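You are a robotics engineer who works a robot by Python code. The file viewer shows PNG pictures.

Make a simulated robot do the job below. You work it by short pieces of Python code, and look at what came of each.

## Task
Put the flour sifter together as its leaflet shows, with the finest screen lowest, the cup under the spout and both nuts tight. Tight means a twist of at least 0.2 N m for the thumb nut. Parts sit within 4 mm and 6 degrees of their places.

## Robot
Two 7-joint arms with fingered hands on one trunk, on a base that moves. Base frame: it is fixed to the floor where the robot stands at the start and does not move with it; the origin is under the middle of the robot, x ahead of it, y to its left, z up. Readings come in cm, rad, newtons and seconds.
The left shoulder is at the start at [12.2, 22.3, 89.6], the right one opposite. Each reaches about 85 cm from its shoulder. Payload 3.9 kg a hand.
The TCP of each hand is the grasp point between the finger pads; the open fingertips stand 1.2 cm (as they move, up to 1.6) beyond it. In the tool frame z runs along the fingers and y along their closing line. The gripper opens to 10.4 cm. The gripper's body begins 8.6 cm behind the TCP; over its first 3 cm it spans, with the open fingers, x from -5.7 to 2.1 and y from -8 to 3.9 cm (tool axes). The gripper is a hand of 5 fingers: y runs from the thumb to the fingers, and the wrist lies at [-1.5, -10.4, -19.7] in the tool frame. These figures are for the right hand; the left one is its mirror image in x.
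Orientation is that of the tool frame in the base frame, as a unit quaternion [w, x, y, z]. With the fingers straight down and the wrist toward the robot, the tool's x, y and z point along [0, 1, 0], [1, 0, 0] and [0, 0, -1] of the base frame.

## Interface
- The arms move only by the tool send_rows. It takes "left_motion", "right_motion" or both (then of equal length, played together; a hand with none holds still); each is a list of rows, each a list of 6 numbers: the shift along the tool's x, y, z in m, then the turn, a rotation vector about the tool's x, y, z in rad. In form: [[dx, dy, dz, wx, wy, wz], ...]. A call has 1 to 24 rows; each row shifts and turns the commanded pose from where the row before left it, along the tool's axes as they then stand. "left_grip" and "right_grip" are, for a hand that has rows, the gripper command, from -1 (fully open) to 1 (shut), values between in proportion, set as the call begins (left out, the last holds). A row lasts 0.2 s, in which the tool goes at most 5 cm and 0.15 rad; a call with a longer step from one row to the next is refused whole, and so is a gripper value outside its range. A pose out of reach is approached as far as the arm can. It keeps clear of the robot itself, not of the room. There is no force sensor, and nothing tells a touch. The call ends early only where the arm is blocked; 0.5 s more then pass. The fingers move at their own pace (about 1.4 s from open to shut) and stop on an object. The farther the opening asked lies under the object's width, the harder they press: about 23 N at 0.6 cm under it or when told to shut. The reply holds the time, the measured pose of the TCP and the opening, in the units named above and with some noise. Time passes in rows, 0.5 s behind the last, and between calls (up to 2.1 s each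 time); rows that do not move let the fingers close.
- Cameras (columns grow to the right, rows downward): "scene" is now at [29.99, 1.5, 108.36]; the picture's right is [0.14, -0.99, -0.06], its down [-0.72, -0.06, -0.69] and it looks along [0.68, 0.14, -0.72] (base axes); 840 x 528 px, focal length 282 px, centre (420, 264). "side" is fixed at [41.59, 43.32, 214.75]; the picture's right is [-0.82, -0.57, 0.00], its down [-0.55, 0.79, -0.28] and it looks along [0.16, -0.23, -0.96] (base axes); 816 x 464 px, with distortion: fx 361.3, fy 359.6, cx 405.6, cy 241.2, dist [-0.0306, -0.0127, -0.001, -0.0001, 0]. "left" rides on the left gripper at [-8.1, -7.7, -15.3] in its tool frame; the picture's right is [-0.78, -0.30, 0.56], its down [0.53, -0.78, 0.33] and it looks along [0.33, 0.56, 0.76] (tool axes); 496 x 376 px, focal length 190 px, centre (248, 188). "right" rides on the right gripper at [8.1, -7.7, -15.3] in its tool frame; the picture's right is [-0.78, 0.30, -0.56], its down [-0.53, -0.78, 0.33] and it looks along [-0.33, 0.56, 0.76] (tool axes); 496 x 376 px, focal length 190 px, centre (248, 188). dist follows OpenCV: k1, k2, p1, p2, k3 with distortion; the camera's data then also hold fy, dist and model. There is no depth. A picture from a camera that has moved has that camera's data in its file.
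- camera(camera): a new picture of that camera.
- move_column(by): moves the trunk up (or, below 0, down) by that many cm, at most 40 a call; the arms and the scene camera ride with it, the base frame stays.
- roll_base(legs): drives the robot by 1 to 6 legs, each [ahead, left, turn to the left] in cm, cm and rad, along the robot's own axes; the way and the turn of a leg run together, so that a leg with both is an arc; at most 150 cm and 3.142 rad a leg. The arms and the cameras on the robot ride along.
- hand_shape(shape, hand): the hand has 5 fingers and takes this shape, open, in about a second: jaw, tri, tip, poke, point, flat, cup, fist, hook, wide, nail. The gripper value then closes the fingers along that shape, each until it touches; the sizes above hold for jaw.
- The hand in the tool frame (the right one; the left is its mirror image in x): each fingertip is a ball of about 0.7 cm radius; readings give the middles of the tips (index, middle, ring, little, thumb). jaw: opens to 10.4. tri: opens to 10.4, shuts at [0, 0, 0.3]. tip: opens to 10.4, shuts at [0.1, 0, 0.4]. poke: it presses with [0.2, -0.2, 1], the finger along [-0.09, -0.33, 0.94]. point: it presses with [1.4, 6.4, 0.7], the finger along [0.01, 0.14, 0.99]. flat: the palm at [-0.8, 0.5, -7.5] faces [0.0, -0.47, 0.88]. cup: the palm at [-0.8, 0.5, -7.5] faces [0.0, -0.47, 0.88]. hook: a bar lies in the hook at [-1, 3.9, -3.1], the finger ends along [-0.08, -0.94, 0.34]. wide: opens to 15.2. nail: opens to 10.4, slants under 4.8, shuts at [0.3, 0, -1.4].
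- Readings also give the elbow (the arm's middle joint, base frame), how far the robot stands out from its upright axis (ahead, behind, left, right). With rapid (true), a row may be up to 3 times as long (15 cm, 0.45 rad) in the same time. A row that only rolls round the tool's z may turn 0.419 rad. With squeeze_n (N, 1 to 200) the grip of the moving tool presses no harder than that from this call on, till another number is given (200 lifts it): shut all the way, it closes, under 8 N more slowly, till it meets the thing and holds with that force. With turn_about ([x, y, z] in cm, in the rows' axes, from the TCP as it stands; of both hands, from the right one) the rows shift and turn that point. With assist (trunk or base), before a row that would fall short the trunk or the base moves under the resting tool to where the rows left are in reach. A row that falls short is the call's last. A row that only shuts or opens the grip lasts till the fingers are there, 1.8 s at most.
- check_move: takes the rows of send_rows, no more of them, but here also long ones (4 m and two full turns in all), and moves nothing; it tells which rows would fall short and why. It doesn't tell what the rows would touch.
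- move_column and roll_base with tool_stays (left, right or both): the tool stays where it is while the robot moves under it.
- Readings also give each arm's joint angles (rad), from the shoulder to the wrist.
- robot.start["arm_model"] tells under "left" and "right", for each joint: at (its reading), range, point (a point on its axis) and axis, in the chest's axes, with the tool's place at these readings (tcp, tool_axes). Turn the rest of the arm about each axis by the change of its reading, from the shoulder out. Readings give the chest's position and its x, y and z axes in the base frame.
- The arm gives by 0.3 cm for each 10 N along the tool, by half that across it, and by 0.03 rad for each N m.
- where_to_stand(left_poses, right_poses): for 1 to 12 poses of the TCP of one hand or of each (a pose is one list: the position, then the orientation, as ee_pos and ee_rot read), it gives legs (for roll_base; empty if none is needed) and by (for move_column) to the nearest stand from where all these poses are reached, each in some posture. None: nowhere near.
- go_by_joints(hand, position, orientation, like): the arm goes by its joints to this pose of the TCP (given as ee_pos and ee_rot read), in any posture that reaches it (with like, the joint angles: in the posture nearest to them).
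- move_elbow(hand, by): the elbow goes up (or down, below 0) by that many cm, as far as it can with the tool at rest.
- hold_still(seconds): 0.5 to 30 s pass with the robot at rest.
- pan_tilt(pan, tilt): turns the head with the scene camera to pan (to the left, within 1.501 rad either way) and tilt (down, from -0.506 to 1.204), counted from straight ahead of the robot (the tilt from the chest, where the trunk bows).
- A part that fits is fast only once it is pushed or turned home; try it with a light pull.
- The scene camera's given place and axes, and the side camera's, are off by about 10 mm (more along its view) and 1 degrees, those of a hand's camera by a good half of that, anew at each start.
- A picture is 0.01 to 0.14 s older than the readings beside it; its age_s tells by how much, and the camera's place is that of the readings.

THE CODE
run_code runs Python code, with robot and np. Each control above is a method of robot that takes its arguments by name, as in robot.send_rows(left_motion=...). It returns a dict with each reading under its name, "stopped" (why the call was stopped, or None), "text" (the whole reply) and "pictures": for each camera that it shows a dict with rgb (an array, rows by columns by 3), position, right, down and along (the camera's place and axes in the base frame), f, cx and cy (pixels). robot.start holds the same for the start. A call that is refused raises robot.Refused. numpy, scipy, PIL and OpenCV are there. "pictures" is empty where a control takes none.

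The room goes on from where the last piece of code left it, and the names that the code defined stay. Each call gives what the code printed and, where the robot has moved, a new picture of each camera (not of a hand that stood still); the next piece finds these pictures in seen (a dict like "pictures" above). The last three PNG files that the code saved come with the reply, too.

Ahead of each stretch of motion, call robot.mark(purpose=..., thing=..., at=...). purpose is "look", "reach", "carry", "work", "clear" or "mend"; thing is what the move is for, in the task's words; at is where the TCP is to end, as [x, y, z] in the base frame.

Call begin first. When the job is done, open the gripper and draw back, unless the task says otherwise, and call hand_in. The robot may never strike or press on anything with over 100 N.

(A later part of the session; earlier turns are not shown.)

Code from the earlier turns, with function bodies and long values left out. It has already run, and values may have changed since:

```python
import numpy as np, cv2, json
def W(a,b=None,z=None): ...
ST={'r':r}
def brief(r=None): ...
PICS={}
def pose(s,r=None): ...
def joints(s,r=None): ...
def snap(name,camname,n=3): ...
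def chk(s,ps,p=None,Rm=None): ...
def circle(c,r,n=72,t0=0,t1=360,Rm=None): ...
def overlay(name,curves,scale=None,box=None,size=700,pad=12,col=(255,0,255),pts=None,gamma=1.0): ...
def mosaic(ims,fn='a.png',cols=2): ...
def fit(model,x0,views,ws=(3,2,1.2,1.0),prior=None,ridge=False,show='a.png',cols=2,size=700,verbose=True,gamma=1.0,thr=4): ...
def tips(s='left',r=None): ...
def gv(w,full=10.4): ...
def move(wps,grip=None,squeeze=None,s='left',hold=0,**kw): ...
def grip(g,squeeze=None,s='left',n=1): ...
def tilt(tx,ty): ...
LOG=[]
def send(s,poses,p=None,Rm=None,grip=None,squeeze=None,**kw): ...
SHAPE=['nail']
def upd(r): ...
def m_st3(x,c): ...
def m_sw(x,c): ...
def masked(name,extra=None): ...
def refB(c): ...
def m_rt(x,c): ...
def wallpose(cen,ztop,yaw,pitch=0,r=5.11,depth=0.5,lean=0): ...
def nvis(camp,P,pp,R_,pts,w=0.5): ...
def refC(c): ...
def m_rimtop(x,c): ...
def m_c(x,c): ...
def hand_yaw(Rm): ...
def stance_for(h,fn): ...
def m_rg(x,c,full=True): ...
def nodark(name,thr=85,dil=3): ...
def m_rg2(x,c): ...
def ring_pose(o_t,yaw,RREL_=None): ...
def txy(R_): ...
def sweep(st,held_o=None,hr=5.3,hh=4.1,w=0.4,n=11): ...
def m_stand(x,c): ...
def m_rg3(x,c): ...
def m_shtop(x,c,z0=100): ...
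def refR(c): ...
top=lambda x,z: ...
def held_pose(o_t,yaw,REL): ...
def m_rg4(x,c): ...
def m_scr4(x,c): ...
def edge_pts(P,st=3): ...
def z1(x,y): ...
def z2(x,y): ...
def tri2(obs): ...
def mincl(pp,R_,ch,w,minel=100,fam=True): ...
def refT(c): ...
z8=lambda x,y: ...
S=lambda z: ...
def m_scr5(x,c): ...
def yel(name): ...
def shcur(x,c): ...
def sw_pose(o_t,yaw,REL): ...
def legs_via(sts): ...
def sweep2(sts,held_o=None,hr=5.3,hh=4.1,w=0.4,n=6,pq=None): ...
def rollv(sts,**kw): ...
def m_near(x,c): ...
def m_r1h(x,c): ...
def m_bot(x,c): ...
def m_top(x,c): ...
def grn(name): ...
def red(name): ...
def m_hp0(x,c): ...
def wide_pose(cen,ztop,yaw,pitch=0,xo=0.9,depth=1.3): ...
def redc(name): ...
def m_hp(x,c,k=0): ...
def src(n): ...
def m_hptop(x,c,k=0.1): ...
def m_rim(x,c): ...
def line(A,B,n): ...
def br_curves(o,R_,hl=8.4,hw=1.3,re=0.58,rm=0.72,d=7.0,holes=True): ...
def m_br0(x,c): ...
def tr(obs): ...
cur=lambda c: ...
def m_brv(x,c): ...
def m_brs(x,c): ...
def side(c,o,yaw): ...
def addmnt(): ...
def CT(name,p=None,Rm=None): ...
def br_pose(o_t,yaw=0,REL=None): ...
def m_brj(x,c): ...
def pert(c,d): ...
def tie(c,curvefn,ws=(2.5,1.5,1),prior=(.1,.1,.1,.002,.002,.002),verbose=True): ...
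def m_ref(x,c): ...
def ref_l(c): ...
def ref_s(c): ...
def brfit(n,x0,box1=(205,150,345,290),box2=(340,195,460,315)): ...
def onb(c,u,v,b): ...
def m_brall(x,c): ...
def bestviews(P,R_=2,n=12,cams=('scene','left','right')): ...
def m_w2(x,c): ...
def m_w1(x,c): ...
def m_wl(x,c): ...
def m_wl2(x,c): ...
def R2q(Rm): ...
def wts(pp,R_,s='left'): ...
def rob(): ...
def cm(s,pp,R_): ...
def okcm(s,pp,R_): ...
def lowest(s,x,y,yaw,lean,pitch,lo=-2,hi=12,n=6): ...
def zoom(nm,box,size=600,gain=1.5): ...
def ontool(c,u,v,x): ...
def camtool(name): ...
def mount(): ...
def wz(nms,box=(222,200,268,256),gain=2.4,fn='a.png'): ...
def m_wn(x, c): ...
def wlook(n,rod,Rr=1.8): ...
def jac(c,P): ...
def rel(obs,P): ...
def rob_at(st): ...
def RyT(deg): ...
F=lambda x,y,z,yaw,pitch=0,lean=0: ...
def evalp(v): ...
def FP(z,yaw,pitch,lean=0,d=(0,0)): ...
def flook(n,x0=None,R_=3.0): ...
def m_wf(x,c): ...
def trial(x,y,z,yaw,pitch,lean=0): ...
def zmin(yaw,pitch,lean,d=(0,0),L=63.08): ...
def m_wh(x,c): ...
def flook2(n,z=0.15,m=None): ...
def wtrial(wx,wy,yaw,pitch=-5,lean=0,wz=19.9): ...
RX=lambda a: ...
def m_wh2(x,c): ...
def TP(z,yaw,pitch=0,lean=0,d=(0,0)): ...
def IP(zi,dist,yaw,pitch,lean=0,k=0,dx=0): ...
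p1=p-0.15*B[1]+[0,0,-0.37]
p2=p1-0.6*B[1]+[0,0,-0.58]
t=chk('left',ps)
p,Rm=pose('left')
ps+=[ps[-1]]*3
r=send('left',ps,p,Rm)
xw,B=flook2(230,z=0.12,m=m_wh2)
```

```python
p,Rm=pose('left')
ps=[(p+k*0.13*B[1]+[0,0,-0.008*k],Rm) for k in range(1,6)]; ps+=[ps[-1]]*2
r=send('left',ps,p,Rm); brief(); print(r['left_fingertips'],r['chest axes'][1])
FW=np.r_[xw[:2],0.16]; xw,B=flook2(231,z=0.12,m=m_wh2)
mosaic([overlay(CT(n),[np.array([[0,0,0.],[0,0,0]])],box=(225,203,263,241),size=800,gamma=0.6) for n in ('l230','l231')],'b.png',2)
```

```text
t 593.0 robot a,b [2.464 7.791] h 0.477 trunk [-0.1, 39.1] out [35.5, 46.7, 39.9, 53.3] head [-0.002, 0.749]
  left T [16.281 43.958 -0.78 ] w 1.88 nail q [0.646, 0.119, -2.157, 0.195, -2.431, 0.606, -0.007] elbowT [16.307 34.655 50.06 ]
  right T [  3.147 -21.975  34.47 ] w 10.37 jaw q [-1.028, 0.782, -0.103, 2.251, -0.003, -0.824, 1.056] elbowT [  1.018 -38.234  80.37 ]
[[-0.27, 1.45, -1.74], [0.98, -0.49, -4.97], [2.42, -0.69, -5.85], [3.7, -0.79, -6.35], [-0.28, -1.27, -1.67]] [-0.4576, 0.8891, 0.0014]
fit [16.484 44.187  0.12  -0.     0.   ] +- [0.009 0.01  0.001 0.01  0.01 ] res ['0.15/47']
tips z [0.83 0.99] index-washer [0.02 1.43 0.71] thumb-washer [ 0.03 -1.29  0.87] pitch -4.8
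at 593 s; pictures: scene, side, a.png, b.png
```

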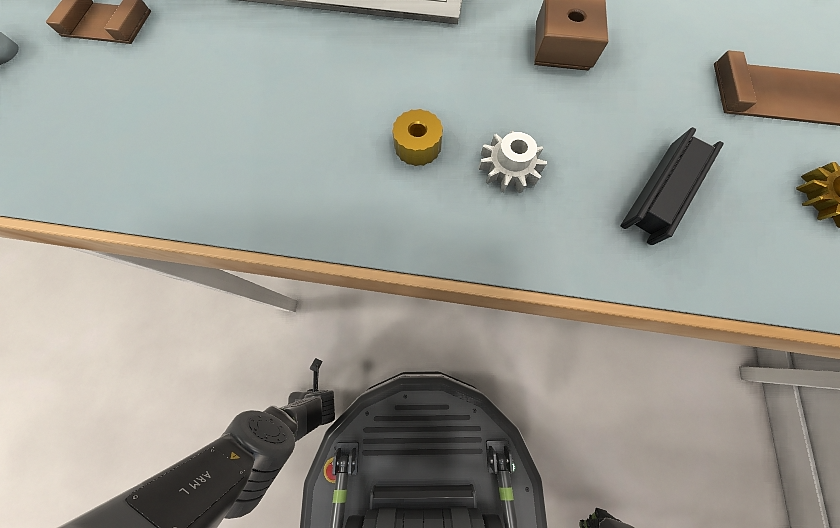

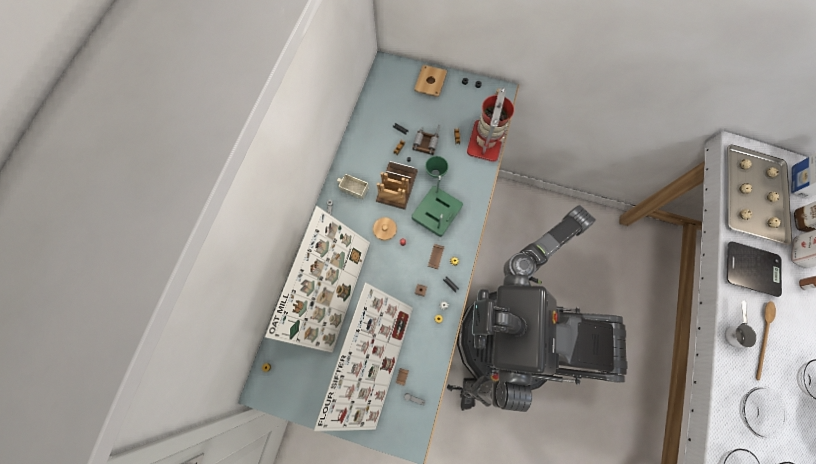

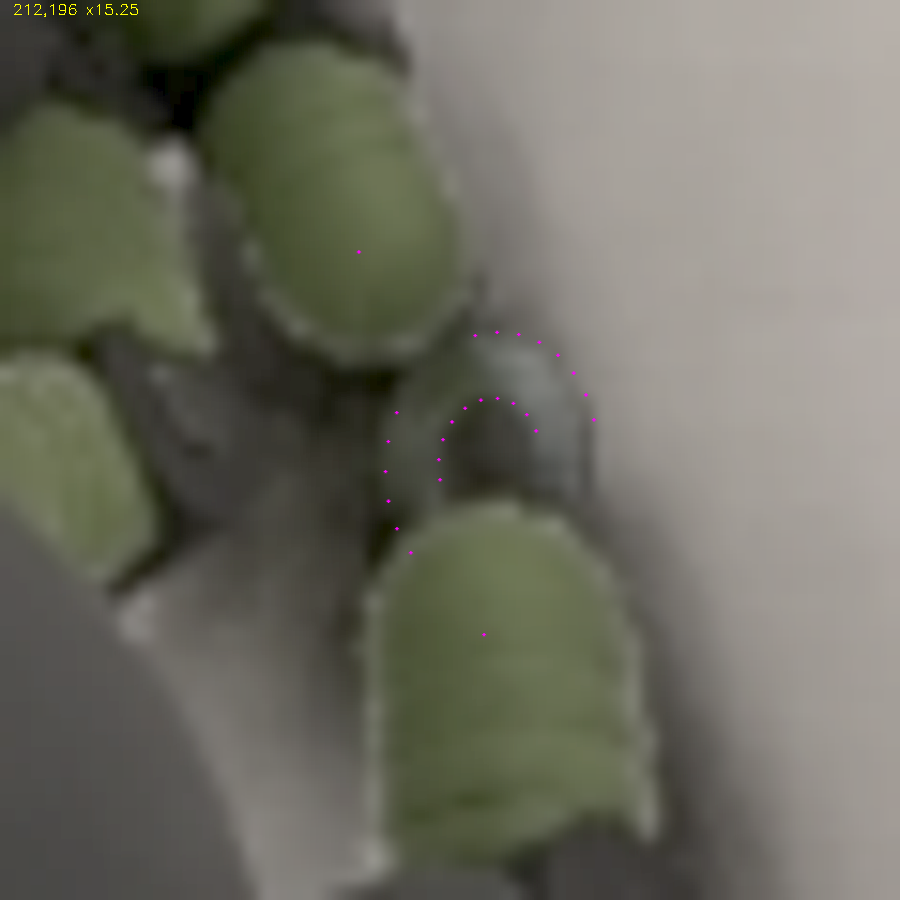

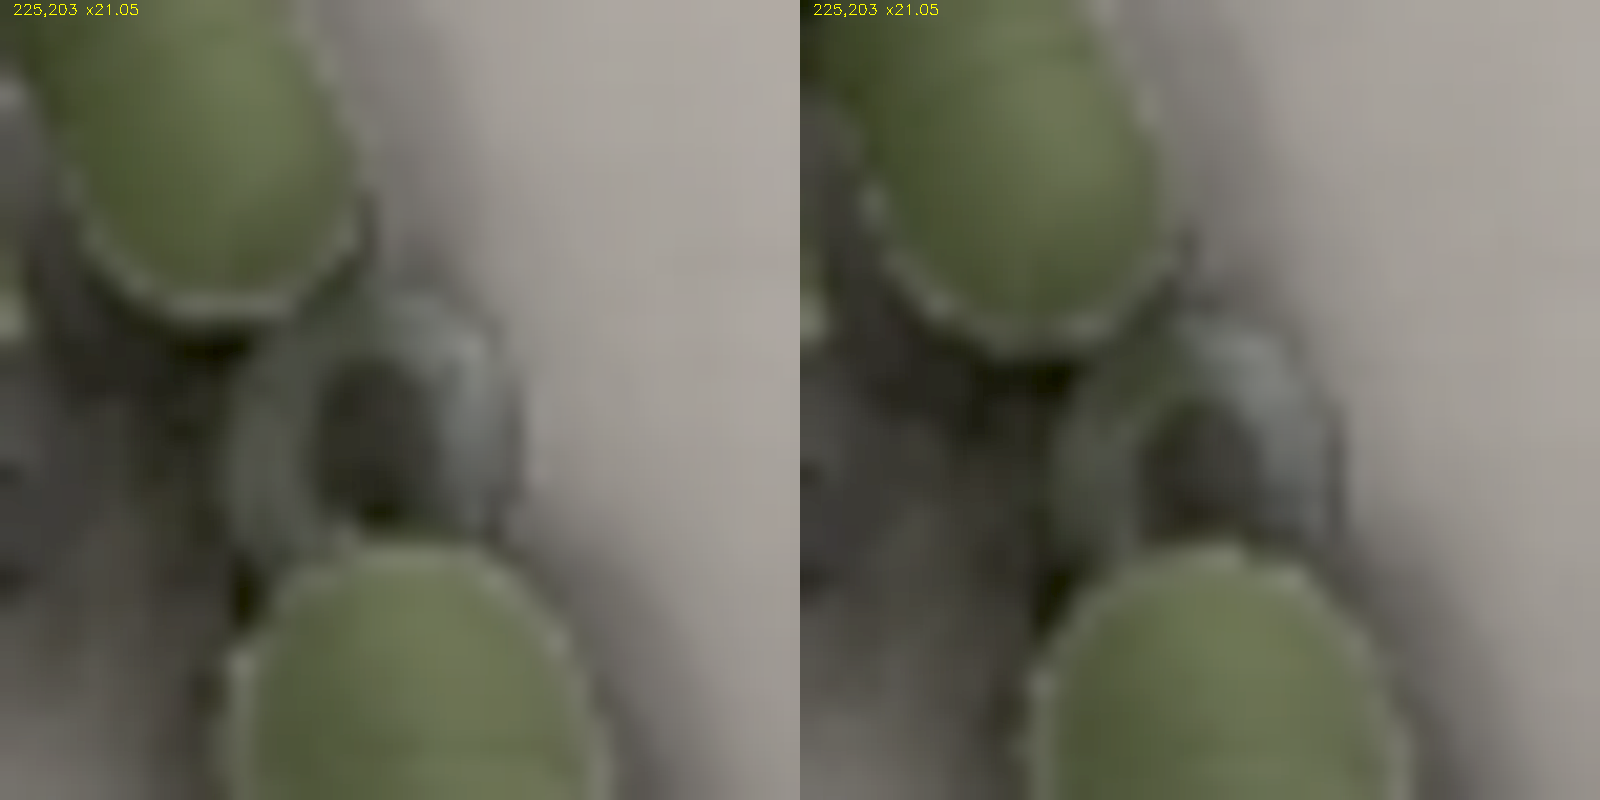

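```python
p,Rm=pose('left')
ps=[(p+k*0.13*B[1]+[0,0,-0.01*k],Rm) for k in range(1,4)]; ps+=[ps[-1]]*2
r=send('left',ps,p,Rm); print(r['left_fingertips'],r['chest axes'][1],r['left_width'])
FW=np.r_[xw[:2],0.16]; xw,B=flook2(232,z=0.12,m=m_wh2)
p,Rm=pose('left')
ps=[(p-0.6*B[1]+[0,0,z],Rm) for z in (0.8,1.6,1.9)]
r=send('left',ps,p,Rm); brief(); print(r['left_fingertips'],tips()[[0,4]].round(2))
snap('l233','left',4)
mosaic([overlay(CT(n),[np.array([[0,0,0.],[0,0,0]])],box=(225,203,265,243),size=800,gamma=0.6) for n in ('l232','l233')],'a.png',2)
```

```text
[[-0.43, 1.36, -1.83], [0.98, -0.49, -4.97], [2.42, -0.69, -5.85], [3.7, -0.79, -6.35], [-0.28, -1.27, -1.67]] [-0.4578, 0.8891, 0.0016] 1.8
fit [16.338 43.911  0.12  -0.     0.   ] +- [0.013 0.013 0.001 0.01  0.01 ] res ['0.44/39']
tips z [0.79 0.85] index-washer [0.35 1.99 0.67] thumb-washer [ 0.2  -0.64  0.73] pitch -4.8
t 595.4 robot a,b [2.454 7.794] h 0.477 trunk [-0.1, 39.1] out [35.5, 46.7, 39.9, 53.2] head [-0.002, 0.749]
  left T [16.351 44.072  0.78 ] w 1.47 nail q [0.787, 0.26, -2.299, 0.593, -2.496, 0.744, 0.225] elbowT [19.68  40.109 51.41 ]
  right T [  3.166 -21.95   34.5  ] w 10.37 jaw q [-1.028, 0.782, -0.101, 2.251, -0.003, -0.824, 1.056] elbowT [  1.018 -38.234  80.37 ]
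[[-0.33, 1.51, -1.31], [0.93, -0.39, -4.63], [2.45, -0.71, -5.53], [3.68, -0.86, -6.19], [-0.21, -1.04, -1.55]] [[16.23 45.72  1.95]
 [16.81 43.27  2.41]]
at 596 s; pictures: scene, left, side, a.png
```

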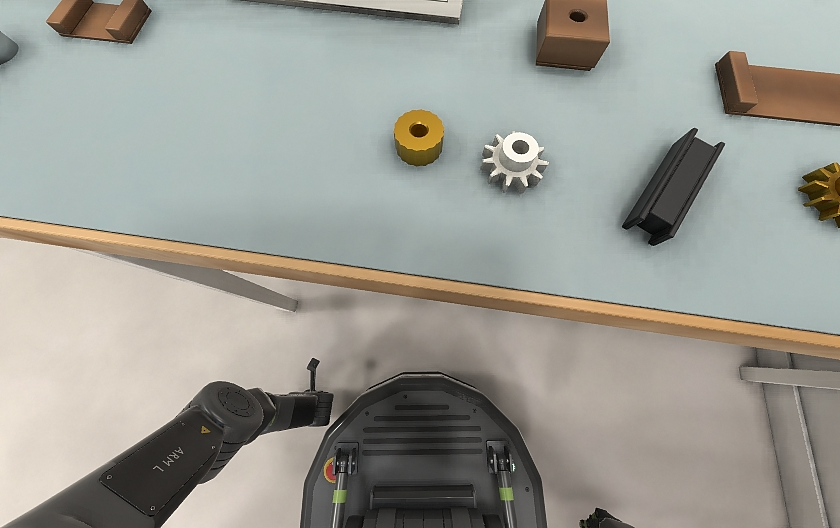

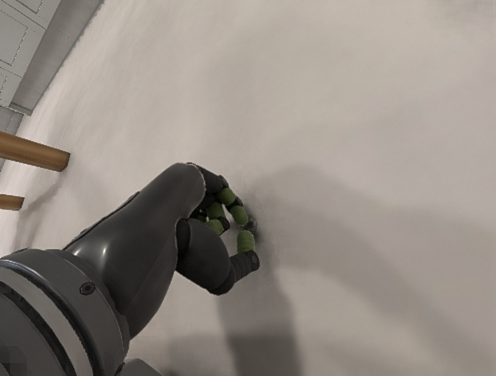

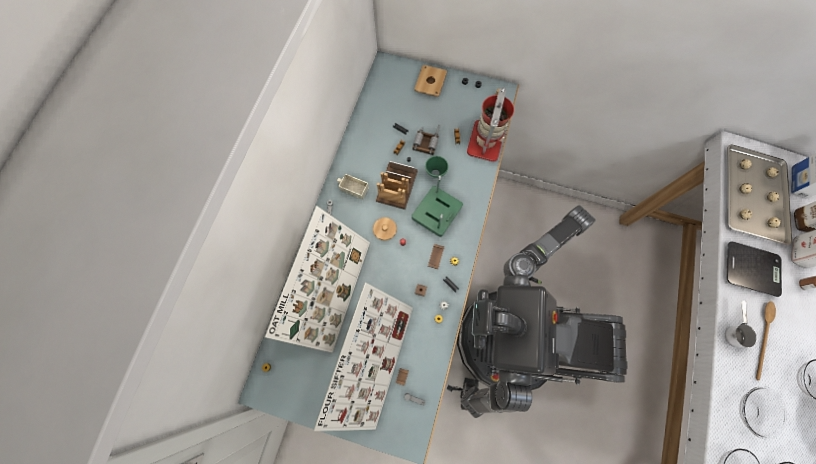

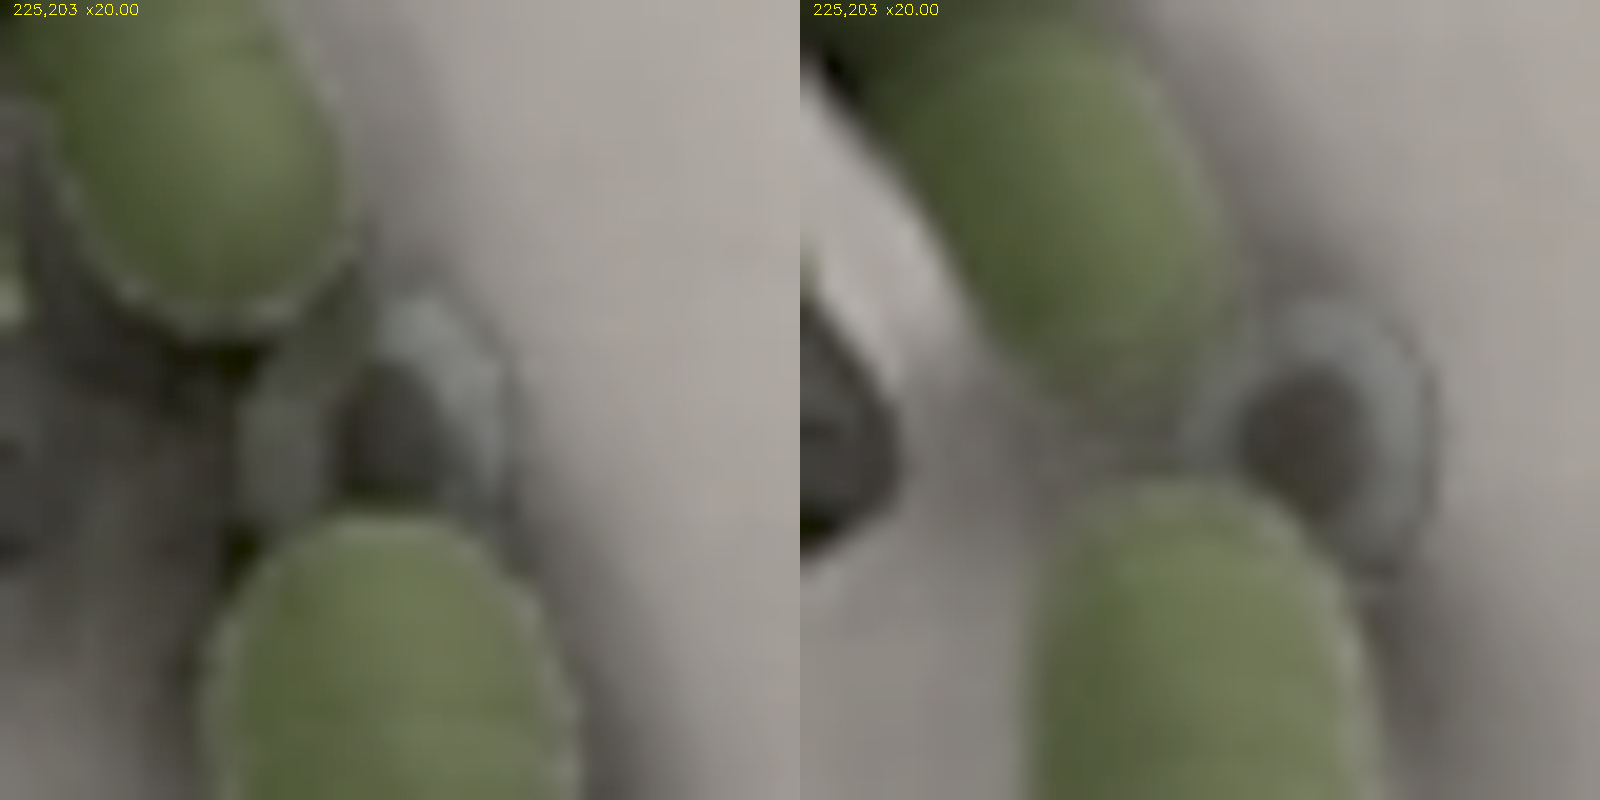

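```python
print([k for k in PICS.keys()][-45:])
brief(); print(ST['r']['left_fingertips']); print({k:v for k,v in ST['r'].items() if 'chest' in k})
print({k:v for k,v in robot.start.items() if 'chest' in k})
for s,q0,ch,ps,q1 in LOG[::40]: print(s,np.round(ch[1][2],4) if isinstance(ch,tuple) else ch)
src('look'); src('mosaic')
xw,B=flook2(234)
print(xw)
```

```text
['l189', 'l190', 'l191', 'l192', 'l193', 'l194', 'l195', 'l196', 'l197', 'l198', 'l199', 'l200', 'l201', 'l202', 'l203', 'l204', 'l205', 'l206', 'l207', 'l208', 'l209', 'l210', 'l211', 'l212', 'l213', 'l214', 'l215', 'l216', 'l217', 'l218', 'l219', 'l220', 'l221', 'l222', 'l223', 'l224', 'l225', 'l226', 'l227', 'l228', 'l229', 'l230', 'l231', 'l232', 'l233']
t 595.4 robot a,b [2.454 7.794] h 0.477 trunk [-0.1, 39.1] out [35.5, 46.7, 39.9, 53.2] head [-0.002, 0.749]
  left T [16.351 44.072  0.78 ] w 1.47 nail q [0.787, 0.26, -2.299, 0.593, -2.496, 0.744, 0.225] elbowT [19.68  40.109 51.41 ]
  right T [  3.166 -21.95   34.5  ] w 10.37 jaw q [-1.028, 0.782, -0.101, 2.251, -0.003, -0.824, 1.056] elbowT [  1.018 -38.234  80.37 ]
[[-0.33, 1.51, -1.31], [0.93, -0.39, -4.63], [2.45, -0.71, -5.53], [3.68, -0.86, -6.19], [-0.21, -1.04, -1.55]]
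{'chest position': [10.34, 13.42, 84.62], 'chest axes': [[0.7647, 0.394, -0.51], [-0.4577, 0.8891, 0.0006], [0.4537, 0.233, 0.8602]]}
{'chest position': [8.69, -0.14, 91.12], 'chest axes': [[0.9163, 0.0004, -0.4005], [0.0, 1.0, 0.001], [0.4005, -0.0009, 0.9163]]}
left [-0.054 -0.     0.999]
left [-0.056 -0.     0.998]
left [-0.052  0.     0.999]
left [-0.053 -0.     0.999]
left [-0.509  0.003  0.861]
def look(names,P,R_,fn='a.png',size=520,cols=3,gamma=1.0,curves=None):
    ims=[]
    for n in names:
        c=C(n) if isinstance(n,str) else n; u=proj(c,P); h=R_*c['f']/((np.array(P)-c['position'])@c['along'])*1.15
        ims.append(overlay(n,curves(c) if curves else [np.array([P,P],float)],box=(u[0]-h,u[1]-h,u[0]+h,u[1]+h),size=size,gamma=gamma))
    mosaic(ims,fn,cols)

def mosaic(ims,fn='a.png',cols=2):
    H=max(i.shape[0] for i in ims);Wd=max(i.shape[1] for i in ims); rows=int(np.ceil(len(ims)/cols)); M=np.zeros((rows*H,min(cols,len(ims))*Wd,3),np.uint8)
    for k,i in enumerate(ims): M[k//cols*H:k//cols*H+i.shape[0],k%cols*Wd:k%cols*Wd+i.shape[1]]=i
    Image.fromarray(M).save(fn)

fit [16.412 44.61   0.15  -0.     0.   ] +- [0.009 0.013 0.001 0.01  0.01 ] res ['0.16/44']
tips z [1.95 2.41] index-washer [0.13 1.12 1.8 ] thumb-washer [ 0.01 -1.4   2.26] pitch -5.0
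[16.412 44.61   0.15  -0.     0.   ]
at 596 s; pictures: a.png
```

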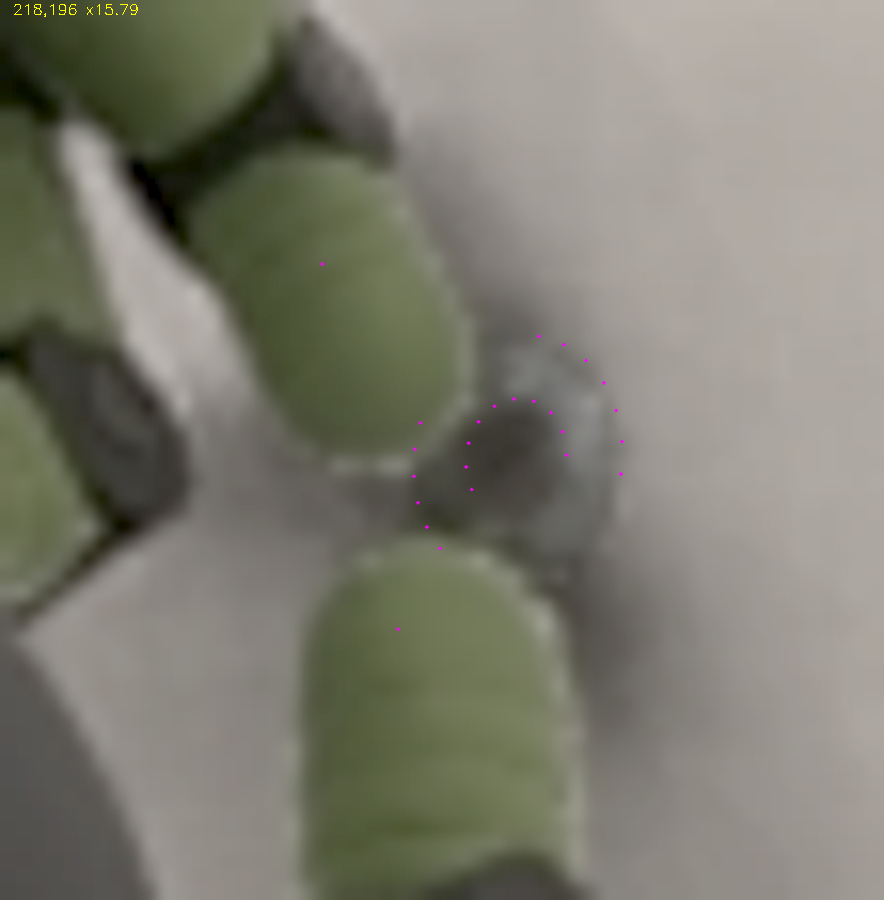

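```python
r=robot.camera(camera='left'); print([k for k in r.keys()]); print(r['text'][:1500])
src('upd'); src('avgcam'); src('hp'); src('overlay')
```

```text
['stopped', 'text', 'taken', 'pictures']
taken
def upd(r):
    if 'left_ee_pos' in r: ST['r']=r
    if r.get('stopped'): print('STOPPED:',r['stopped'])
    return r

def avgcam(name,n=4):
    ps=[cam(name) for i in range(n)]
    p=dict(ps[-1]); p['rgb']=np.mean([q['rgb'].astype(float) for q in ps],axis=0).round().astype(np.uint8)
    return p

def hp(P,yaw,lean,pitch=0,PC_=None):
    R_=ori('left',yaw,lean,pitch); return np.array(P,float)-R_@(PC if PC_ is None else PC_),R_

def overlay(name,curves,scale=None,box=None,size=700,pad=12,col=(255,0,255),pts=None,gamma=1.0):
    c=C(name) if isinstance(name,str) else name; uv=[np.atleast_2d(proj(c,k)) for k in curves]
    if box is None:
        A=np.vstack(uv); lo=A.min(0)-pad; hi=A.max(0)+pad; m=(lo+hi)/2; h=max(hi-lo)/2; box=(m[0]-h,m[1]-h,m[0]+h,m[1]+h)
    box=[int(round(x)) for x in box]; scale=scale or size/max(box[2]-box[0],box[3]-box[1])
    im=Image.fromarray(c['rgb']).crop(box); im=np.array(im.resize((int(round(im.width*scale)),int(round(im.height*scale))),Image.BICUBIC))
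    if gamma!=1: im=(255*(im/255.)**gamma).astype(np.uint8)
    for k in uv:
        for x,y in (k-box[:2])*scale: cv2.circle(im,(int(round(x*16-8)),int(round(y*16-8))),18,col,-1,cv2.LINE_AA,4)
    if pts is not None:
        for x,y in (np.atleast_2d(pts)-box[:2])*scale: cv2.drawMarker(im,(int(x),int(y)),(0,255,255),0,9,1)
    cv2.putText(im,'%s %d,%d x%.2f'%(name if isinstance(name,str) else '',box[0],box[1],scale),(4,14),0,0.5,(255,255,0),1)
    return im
at 596 s; pictures: none, as the robot has not moved
```

```python
ims=[zoom('l%d'%n,(205,180,305,280),size=300) for n in range(205,235)]
mosaic(ims,'a.png',6)
```

```text
at 596 s; pictures: a.png
```

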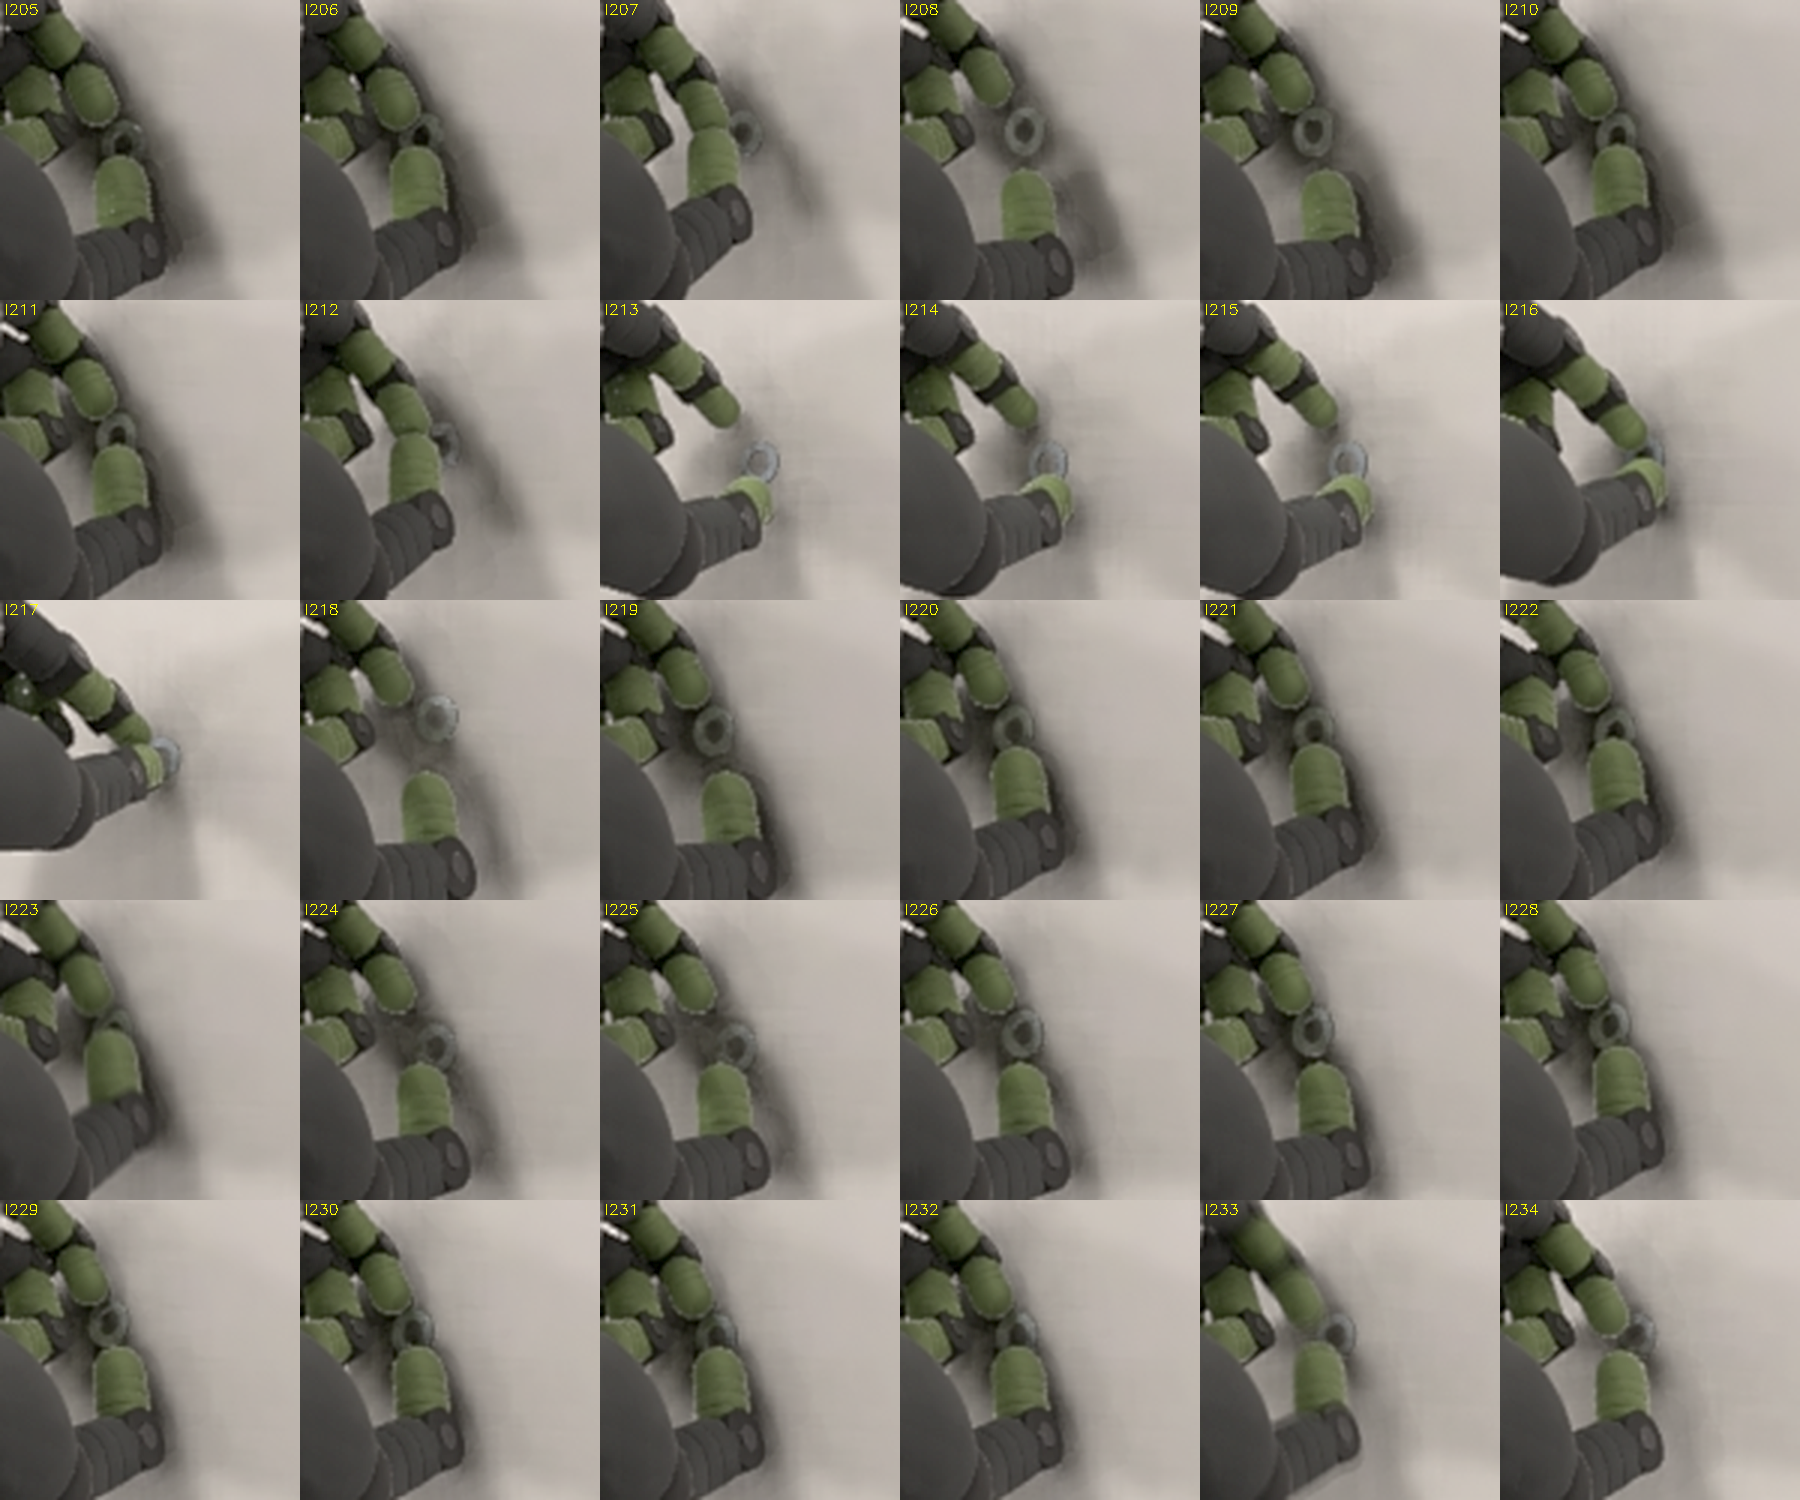

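```python
FW=np.array([16.44,44.4,0.16])
robot.mark(purpose='mend',thing='washer (fallen on the floor)',at=W(FW[0],FW[1],1.0).tolist())
r=move([TP(2.6,106,-3)],grip=gv(3.0),squeeze=3,v=1.0,w=0.06)
r=upd(robot.hand_shape(shape='tip',hand='left')); SHAPE[0]='tip'
r=move([TP(1.6,106,-3,d=(0,-0.6))],grip=gv(2.2),v=0.35,hold=2)
brief(); print(r['left_fingertips'])
xw,B=flook2(235,0.15)
```

```text
t 600.1 robot a,b [2.454 7.794] h 0.477 trunk [-0.1, 39.1] out [35.5, 46.7, 38.2, 53.2] head [-0.002, 0.749]
  left T [16.155 43.8    2.05 ] w 2.4 tip q [0.827, 0.3, -2.239, 0.702, -2.423, 0.826, 0.272] elbowT [20.792 41.489 51.82 ]
  right T [  3.163 -21.96   34.48 ] w 10.37 jaw q [-1.028, 0.782, -0.103, 2.251, -0.003, -0.824, 1.056] elbowT [  1.018 -38.234  80.37 ]
[[0.07, 1.73, 0.41], [0.87, -0.27, -4.66], [2.45, -0.71, -5.53], [3.6, -0.83, -6.14], [-0.01, -2.06, 0.34]]
fit [16.399 44.573  0.15   0.    -0.   ] +- [0.01  0.013 0.001 0.01  0.01 ] res ['0.23/45']
tips z [1.54 1.83] index-washer [-0.62  1.11  1.39] thumb-washer [-0.54 -2.67  1.68] pitch -3.2
at 600 s; pictures: scene, left, side, a.png
```

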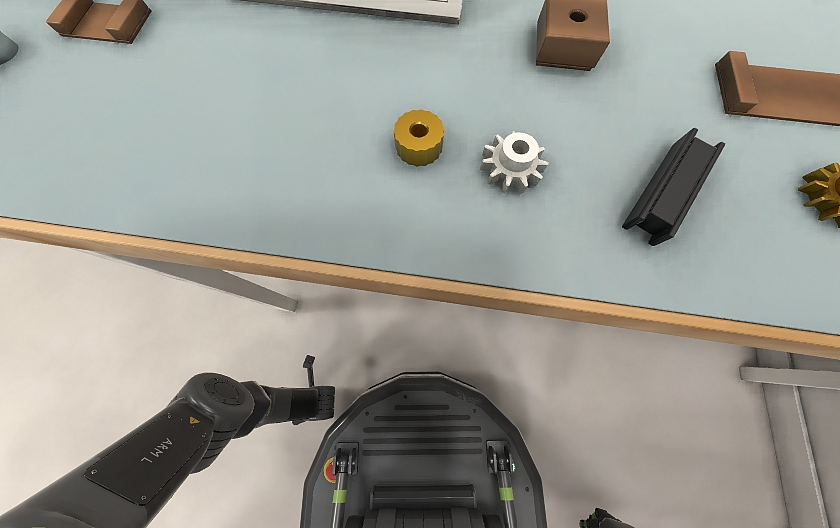

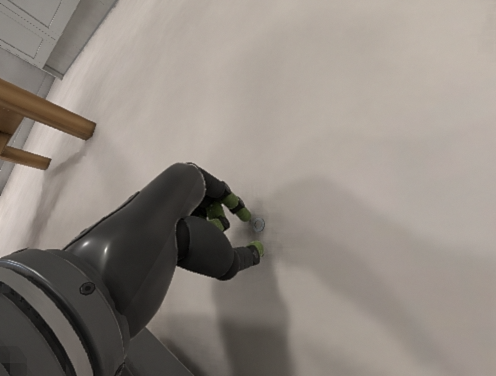

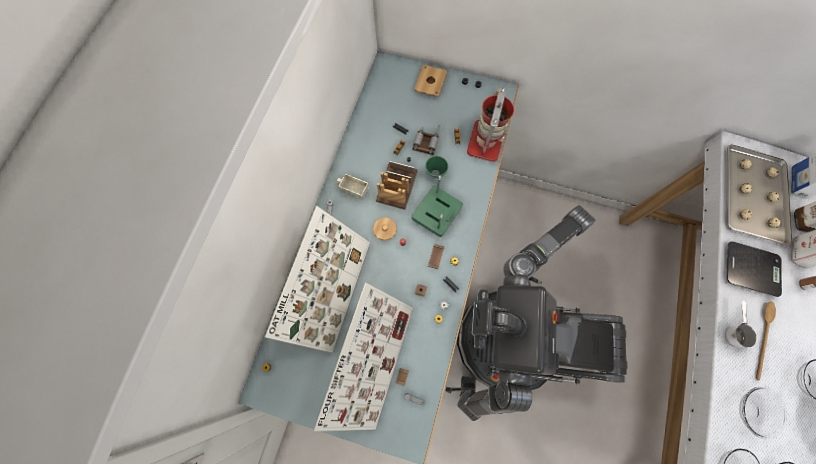

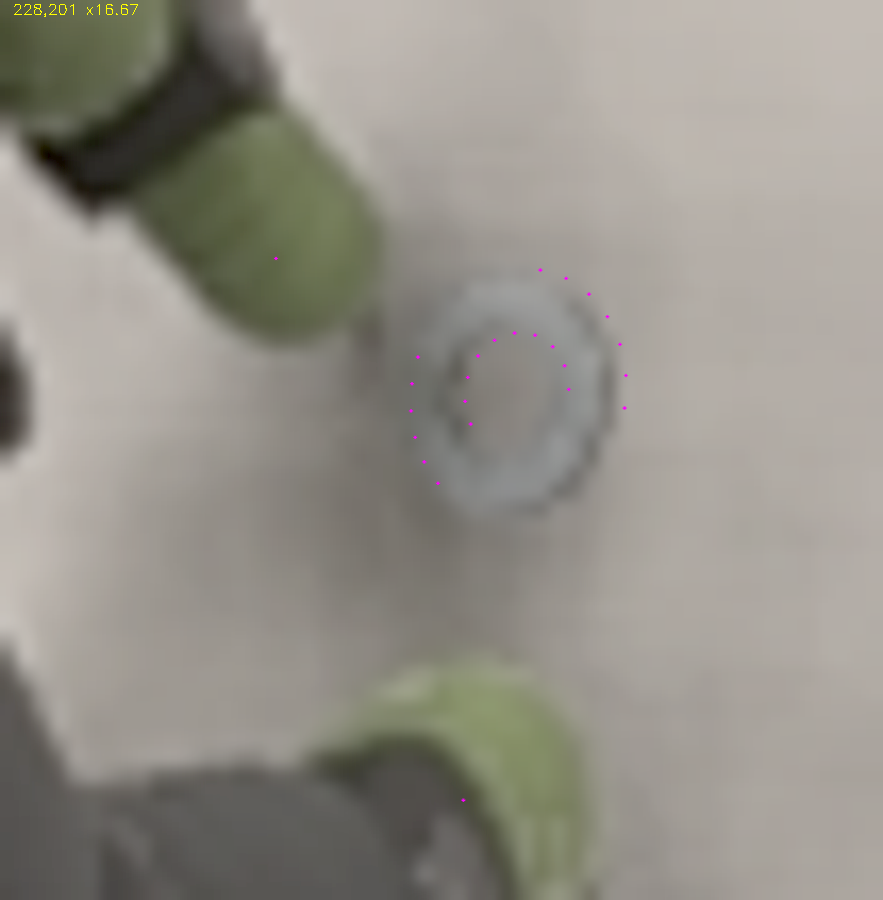

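```python
def m_wfull(x,c):
    o=x[:3]; R_=tilt(x[3],x[4]); return [circle(o,0.8,30,0,360,R_),circle(o,0.42,20,0,360,R_)]
c=CT('l235'); xw=fit(m_wfull,np.r_[xw[:2]-[0.05,0],0.12,0,0],[c],ws=(3,2,1.2,1),prior=[.5,.5,.001,.01,.01],show=None,thr=1.5)
FW=np.r_[xw[:2],0.16]
def irel(dx,dy,z,Rn=None):
    p,Rm=pose('left'); Rn=Rm if Rn is None else Rn; t=np.array(ST['r']['left_fingertips'][0])
    y=Rn[:,1]*[1,1,0]; y/=np.linalg.norm(y); x=np.cross(y,[0,0,1])
    return np.r_[FW[:2],z]+dy*y+dx*x-Rn@t,Rn
r=move([irel(0,0.9,1.05)],v=0.3,hold=1)
print(r['left_fingertips'],pose('left')[0],r['chest axes'][1])
xw,B=flook2(236,0.12,m_wn)
```

```text
fit [16.38  44.566  0.12   0.    -0.   ] +- [0.008 0.01  0.001 0.01  0.01 ] res ['0.16/49']
[[0.02, 1.82, 0.43], [0.77, -0.36, -4.73], [2.45, -0.71, -5.53], [3.73, -0.83, -6.13], [0.01, -1.89, 0.29]] [16.85  43.864  1.3  ] [-0.4577, 0.8891, 0.0006]
fit [16.446 44.629  0.12  -0.    -0.   ] +- [0.011 0.013 0.001 0.01  0.01 ] res ['0.22/45']
tips z [0.77 1.12] index-washer [0.02 0.93 0.65] thumb-washer [ 0.03 -2.77  1.  ] pitch -3.3
at 601 s; pictures: scene, left, side, a.png
```

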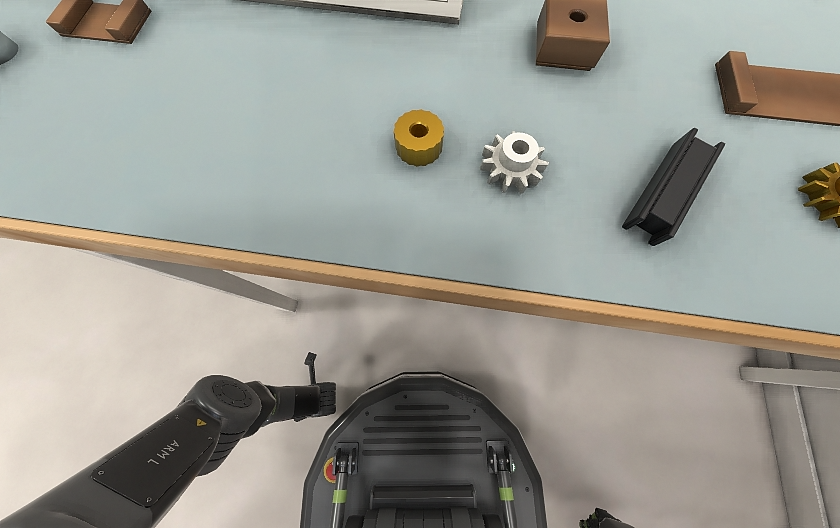

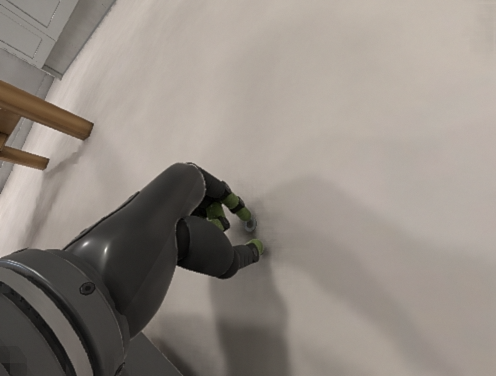

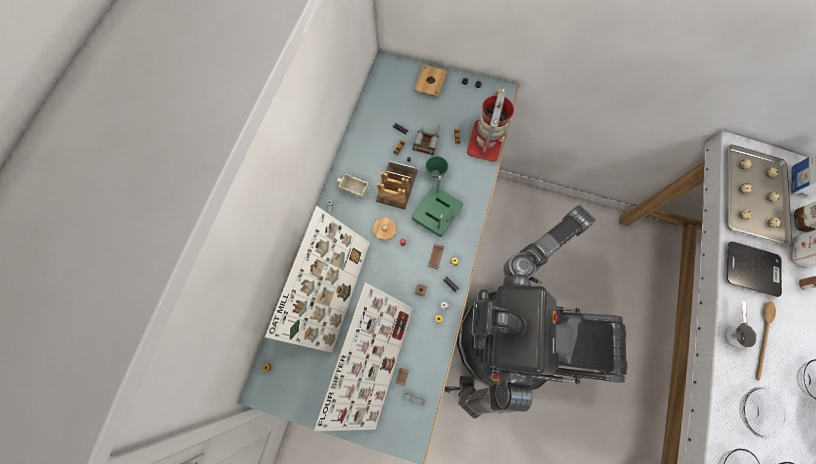

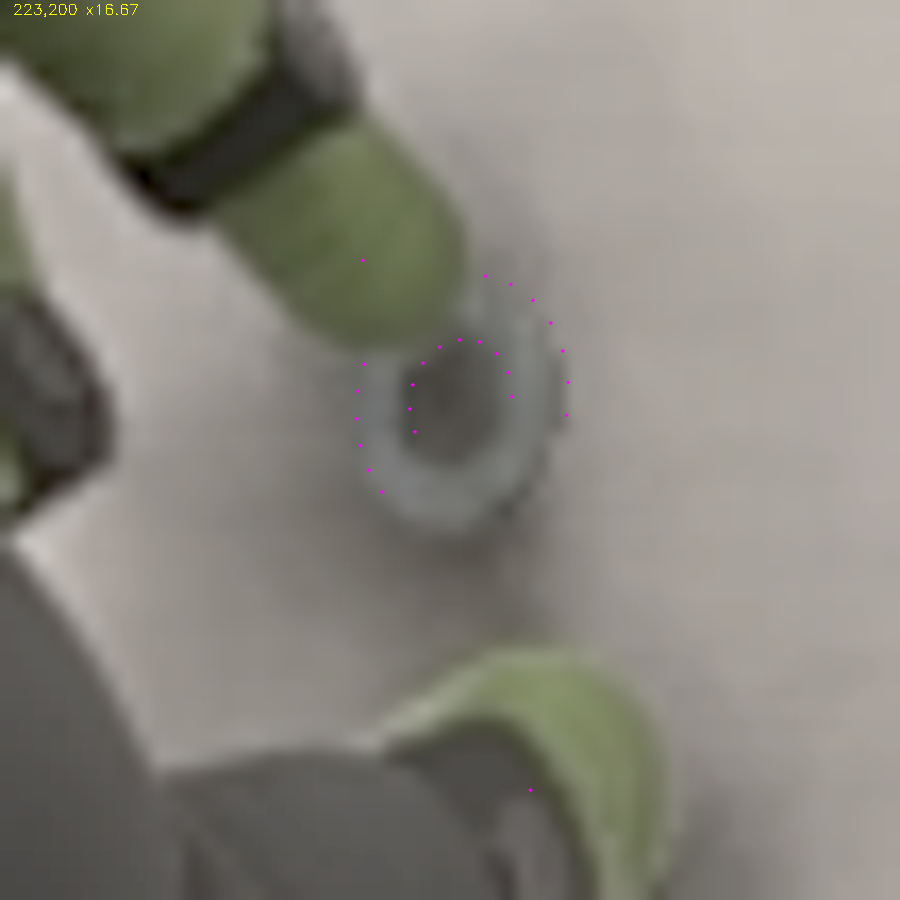

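```python
def nudge(dx,dy,dz,n=2,g=None,sq=None,pre=None):
    p,Rm=pose('left'); y=Rm[:,1]*[1,1,0]; y/=np.linalg.norm(y); x=np.cross(y,[0,0,1]); ps=[]; q=p.copy()
    for (ax,ay,az,k) in (pre or [])+[(dx,dy,dz,n)]:
        for i in range(k): q=q+(ax*x+ay*y+[0,0,az])/k; ps.append((q.copy(),Rm))
    r=send('left',ps,p,Rm,grip=g,squeeze=sq); t=tips()[[0,4]]; B=np.array([x,y,[0,0,1]])
    print('moved',(B@(pose('left')[0]-p)).round(2),'w',r['left_width'],'tips',r['left_fingertips'][0],r['left_fingertips'][4],'chest',r['chest axes'][1][2],'idx-FW',(B@(t[0]-FW*[1,1,0])).round(2),'th-FW',(B@(t[1]-FW*[1,1,0])).round(2))
    return r
def fshow(n,k=6):
    snap('l%d'%n,'left',k); return zoom('l%d'%n,(222,198,282,258),size=600)
r=nudge(0,0.05,-0.13,2)
a1=zoom('l236',(222,198,282,258),size=600); a2=fshow(237); mosaic([a1,a2],'a.png',2)
```

```text
moved [0.07 0.06 0.06] w 2.07 tips [0.02, 1.82, 0.43] [0.01, -1.89, 0.29] chest 0.0006 idx-FW [0.17 1.02 0.83] th-FW [ 0.18 -2.68  1.18]
at 602 s; pictures: scene, side, a.png
```

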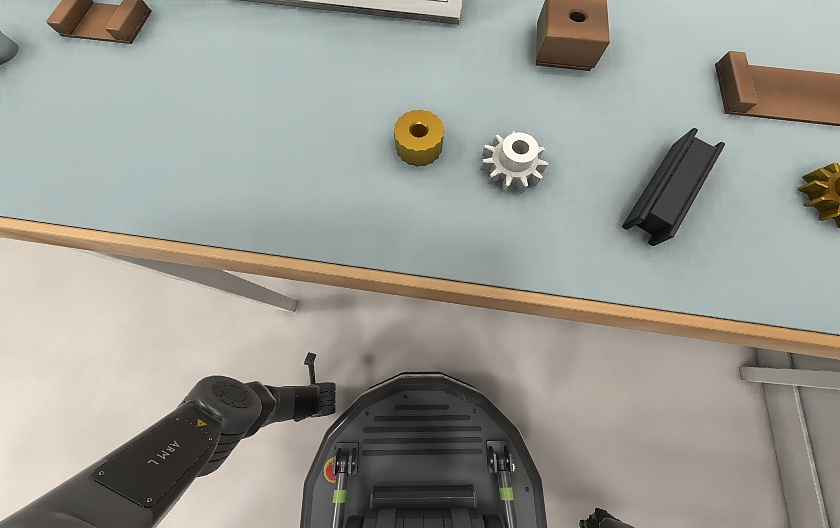

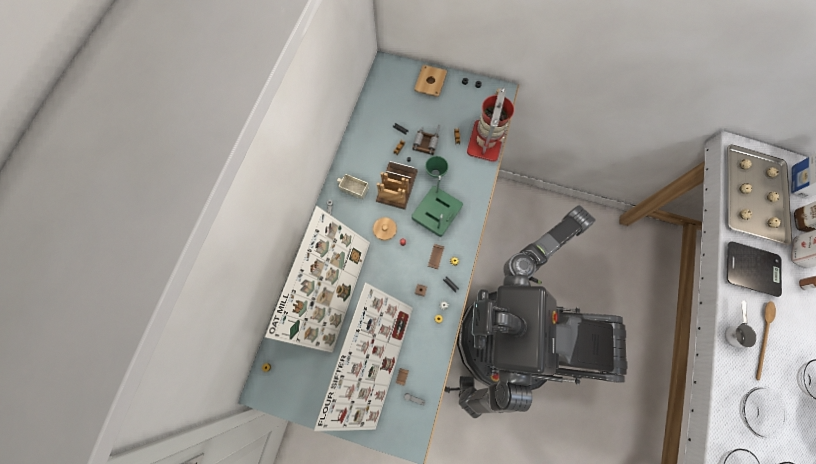

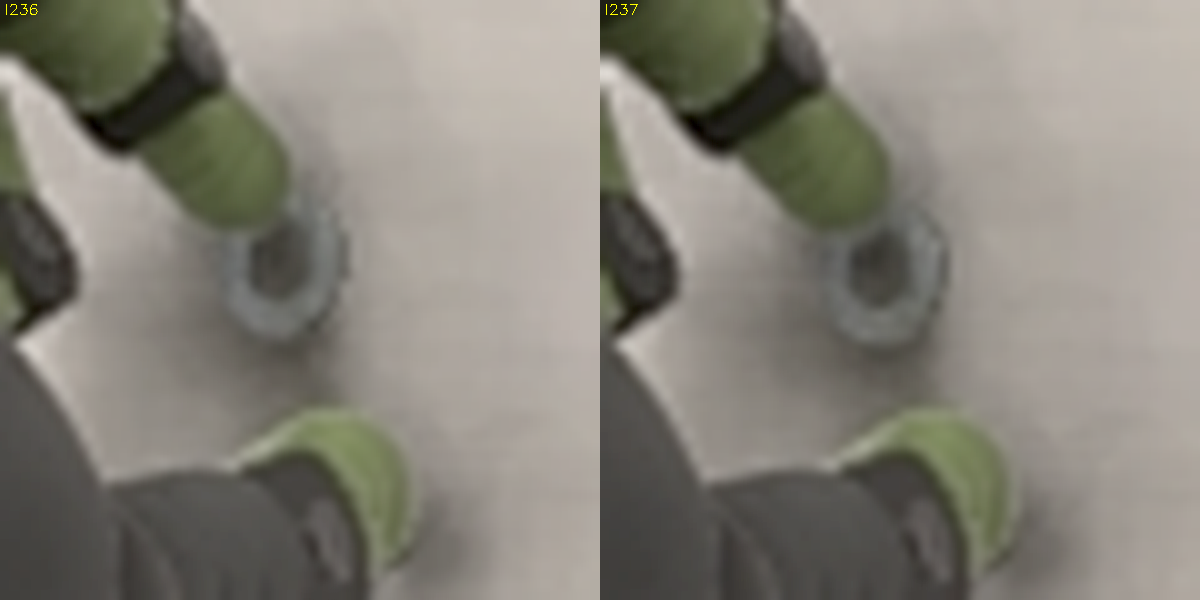

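```python
r=nudge(-0.08,-0.08,-0.2,2)
a3=fshow(238); mosaic([a2,a3],'a.png',2)
```

```text
moved [-0.02 -0.02 -0.13] w 2.11 tips [-0.01, 1.67, 0.36] [0.01, -1.89, 0.29] chest 0.0009 idx-FW [0.19 0.85 0.79] th-FW [ 0.16 -2.7   1.03]
at 603 s; pictures: scene, side, a.png
```

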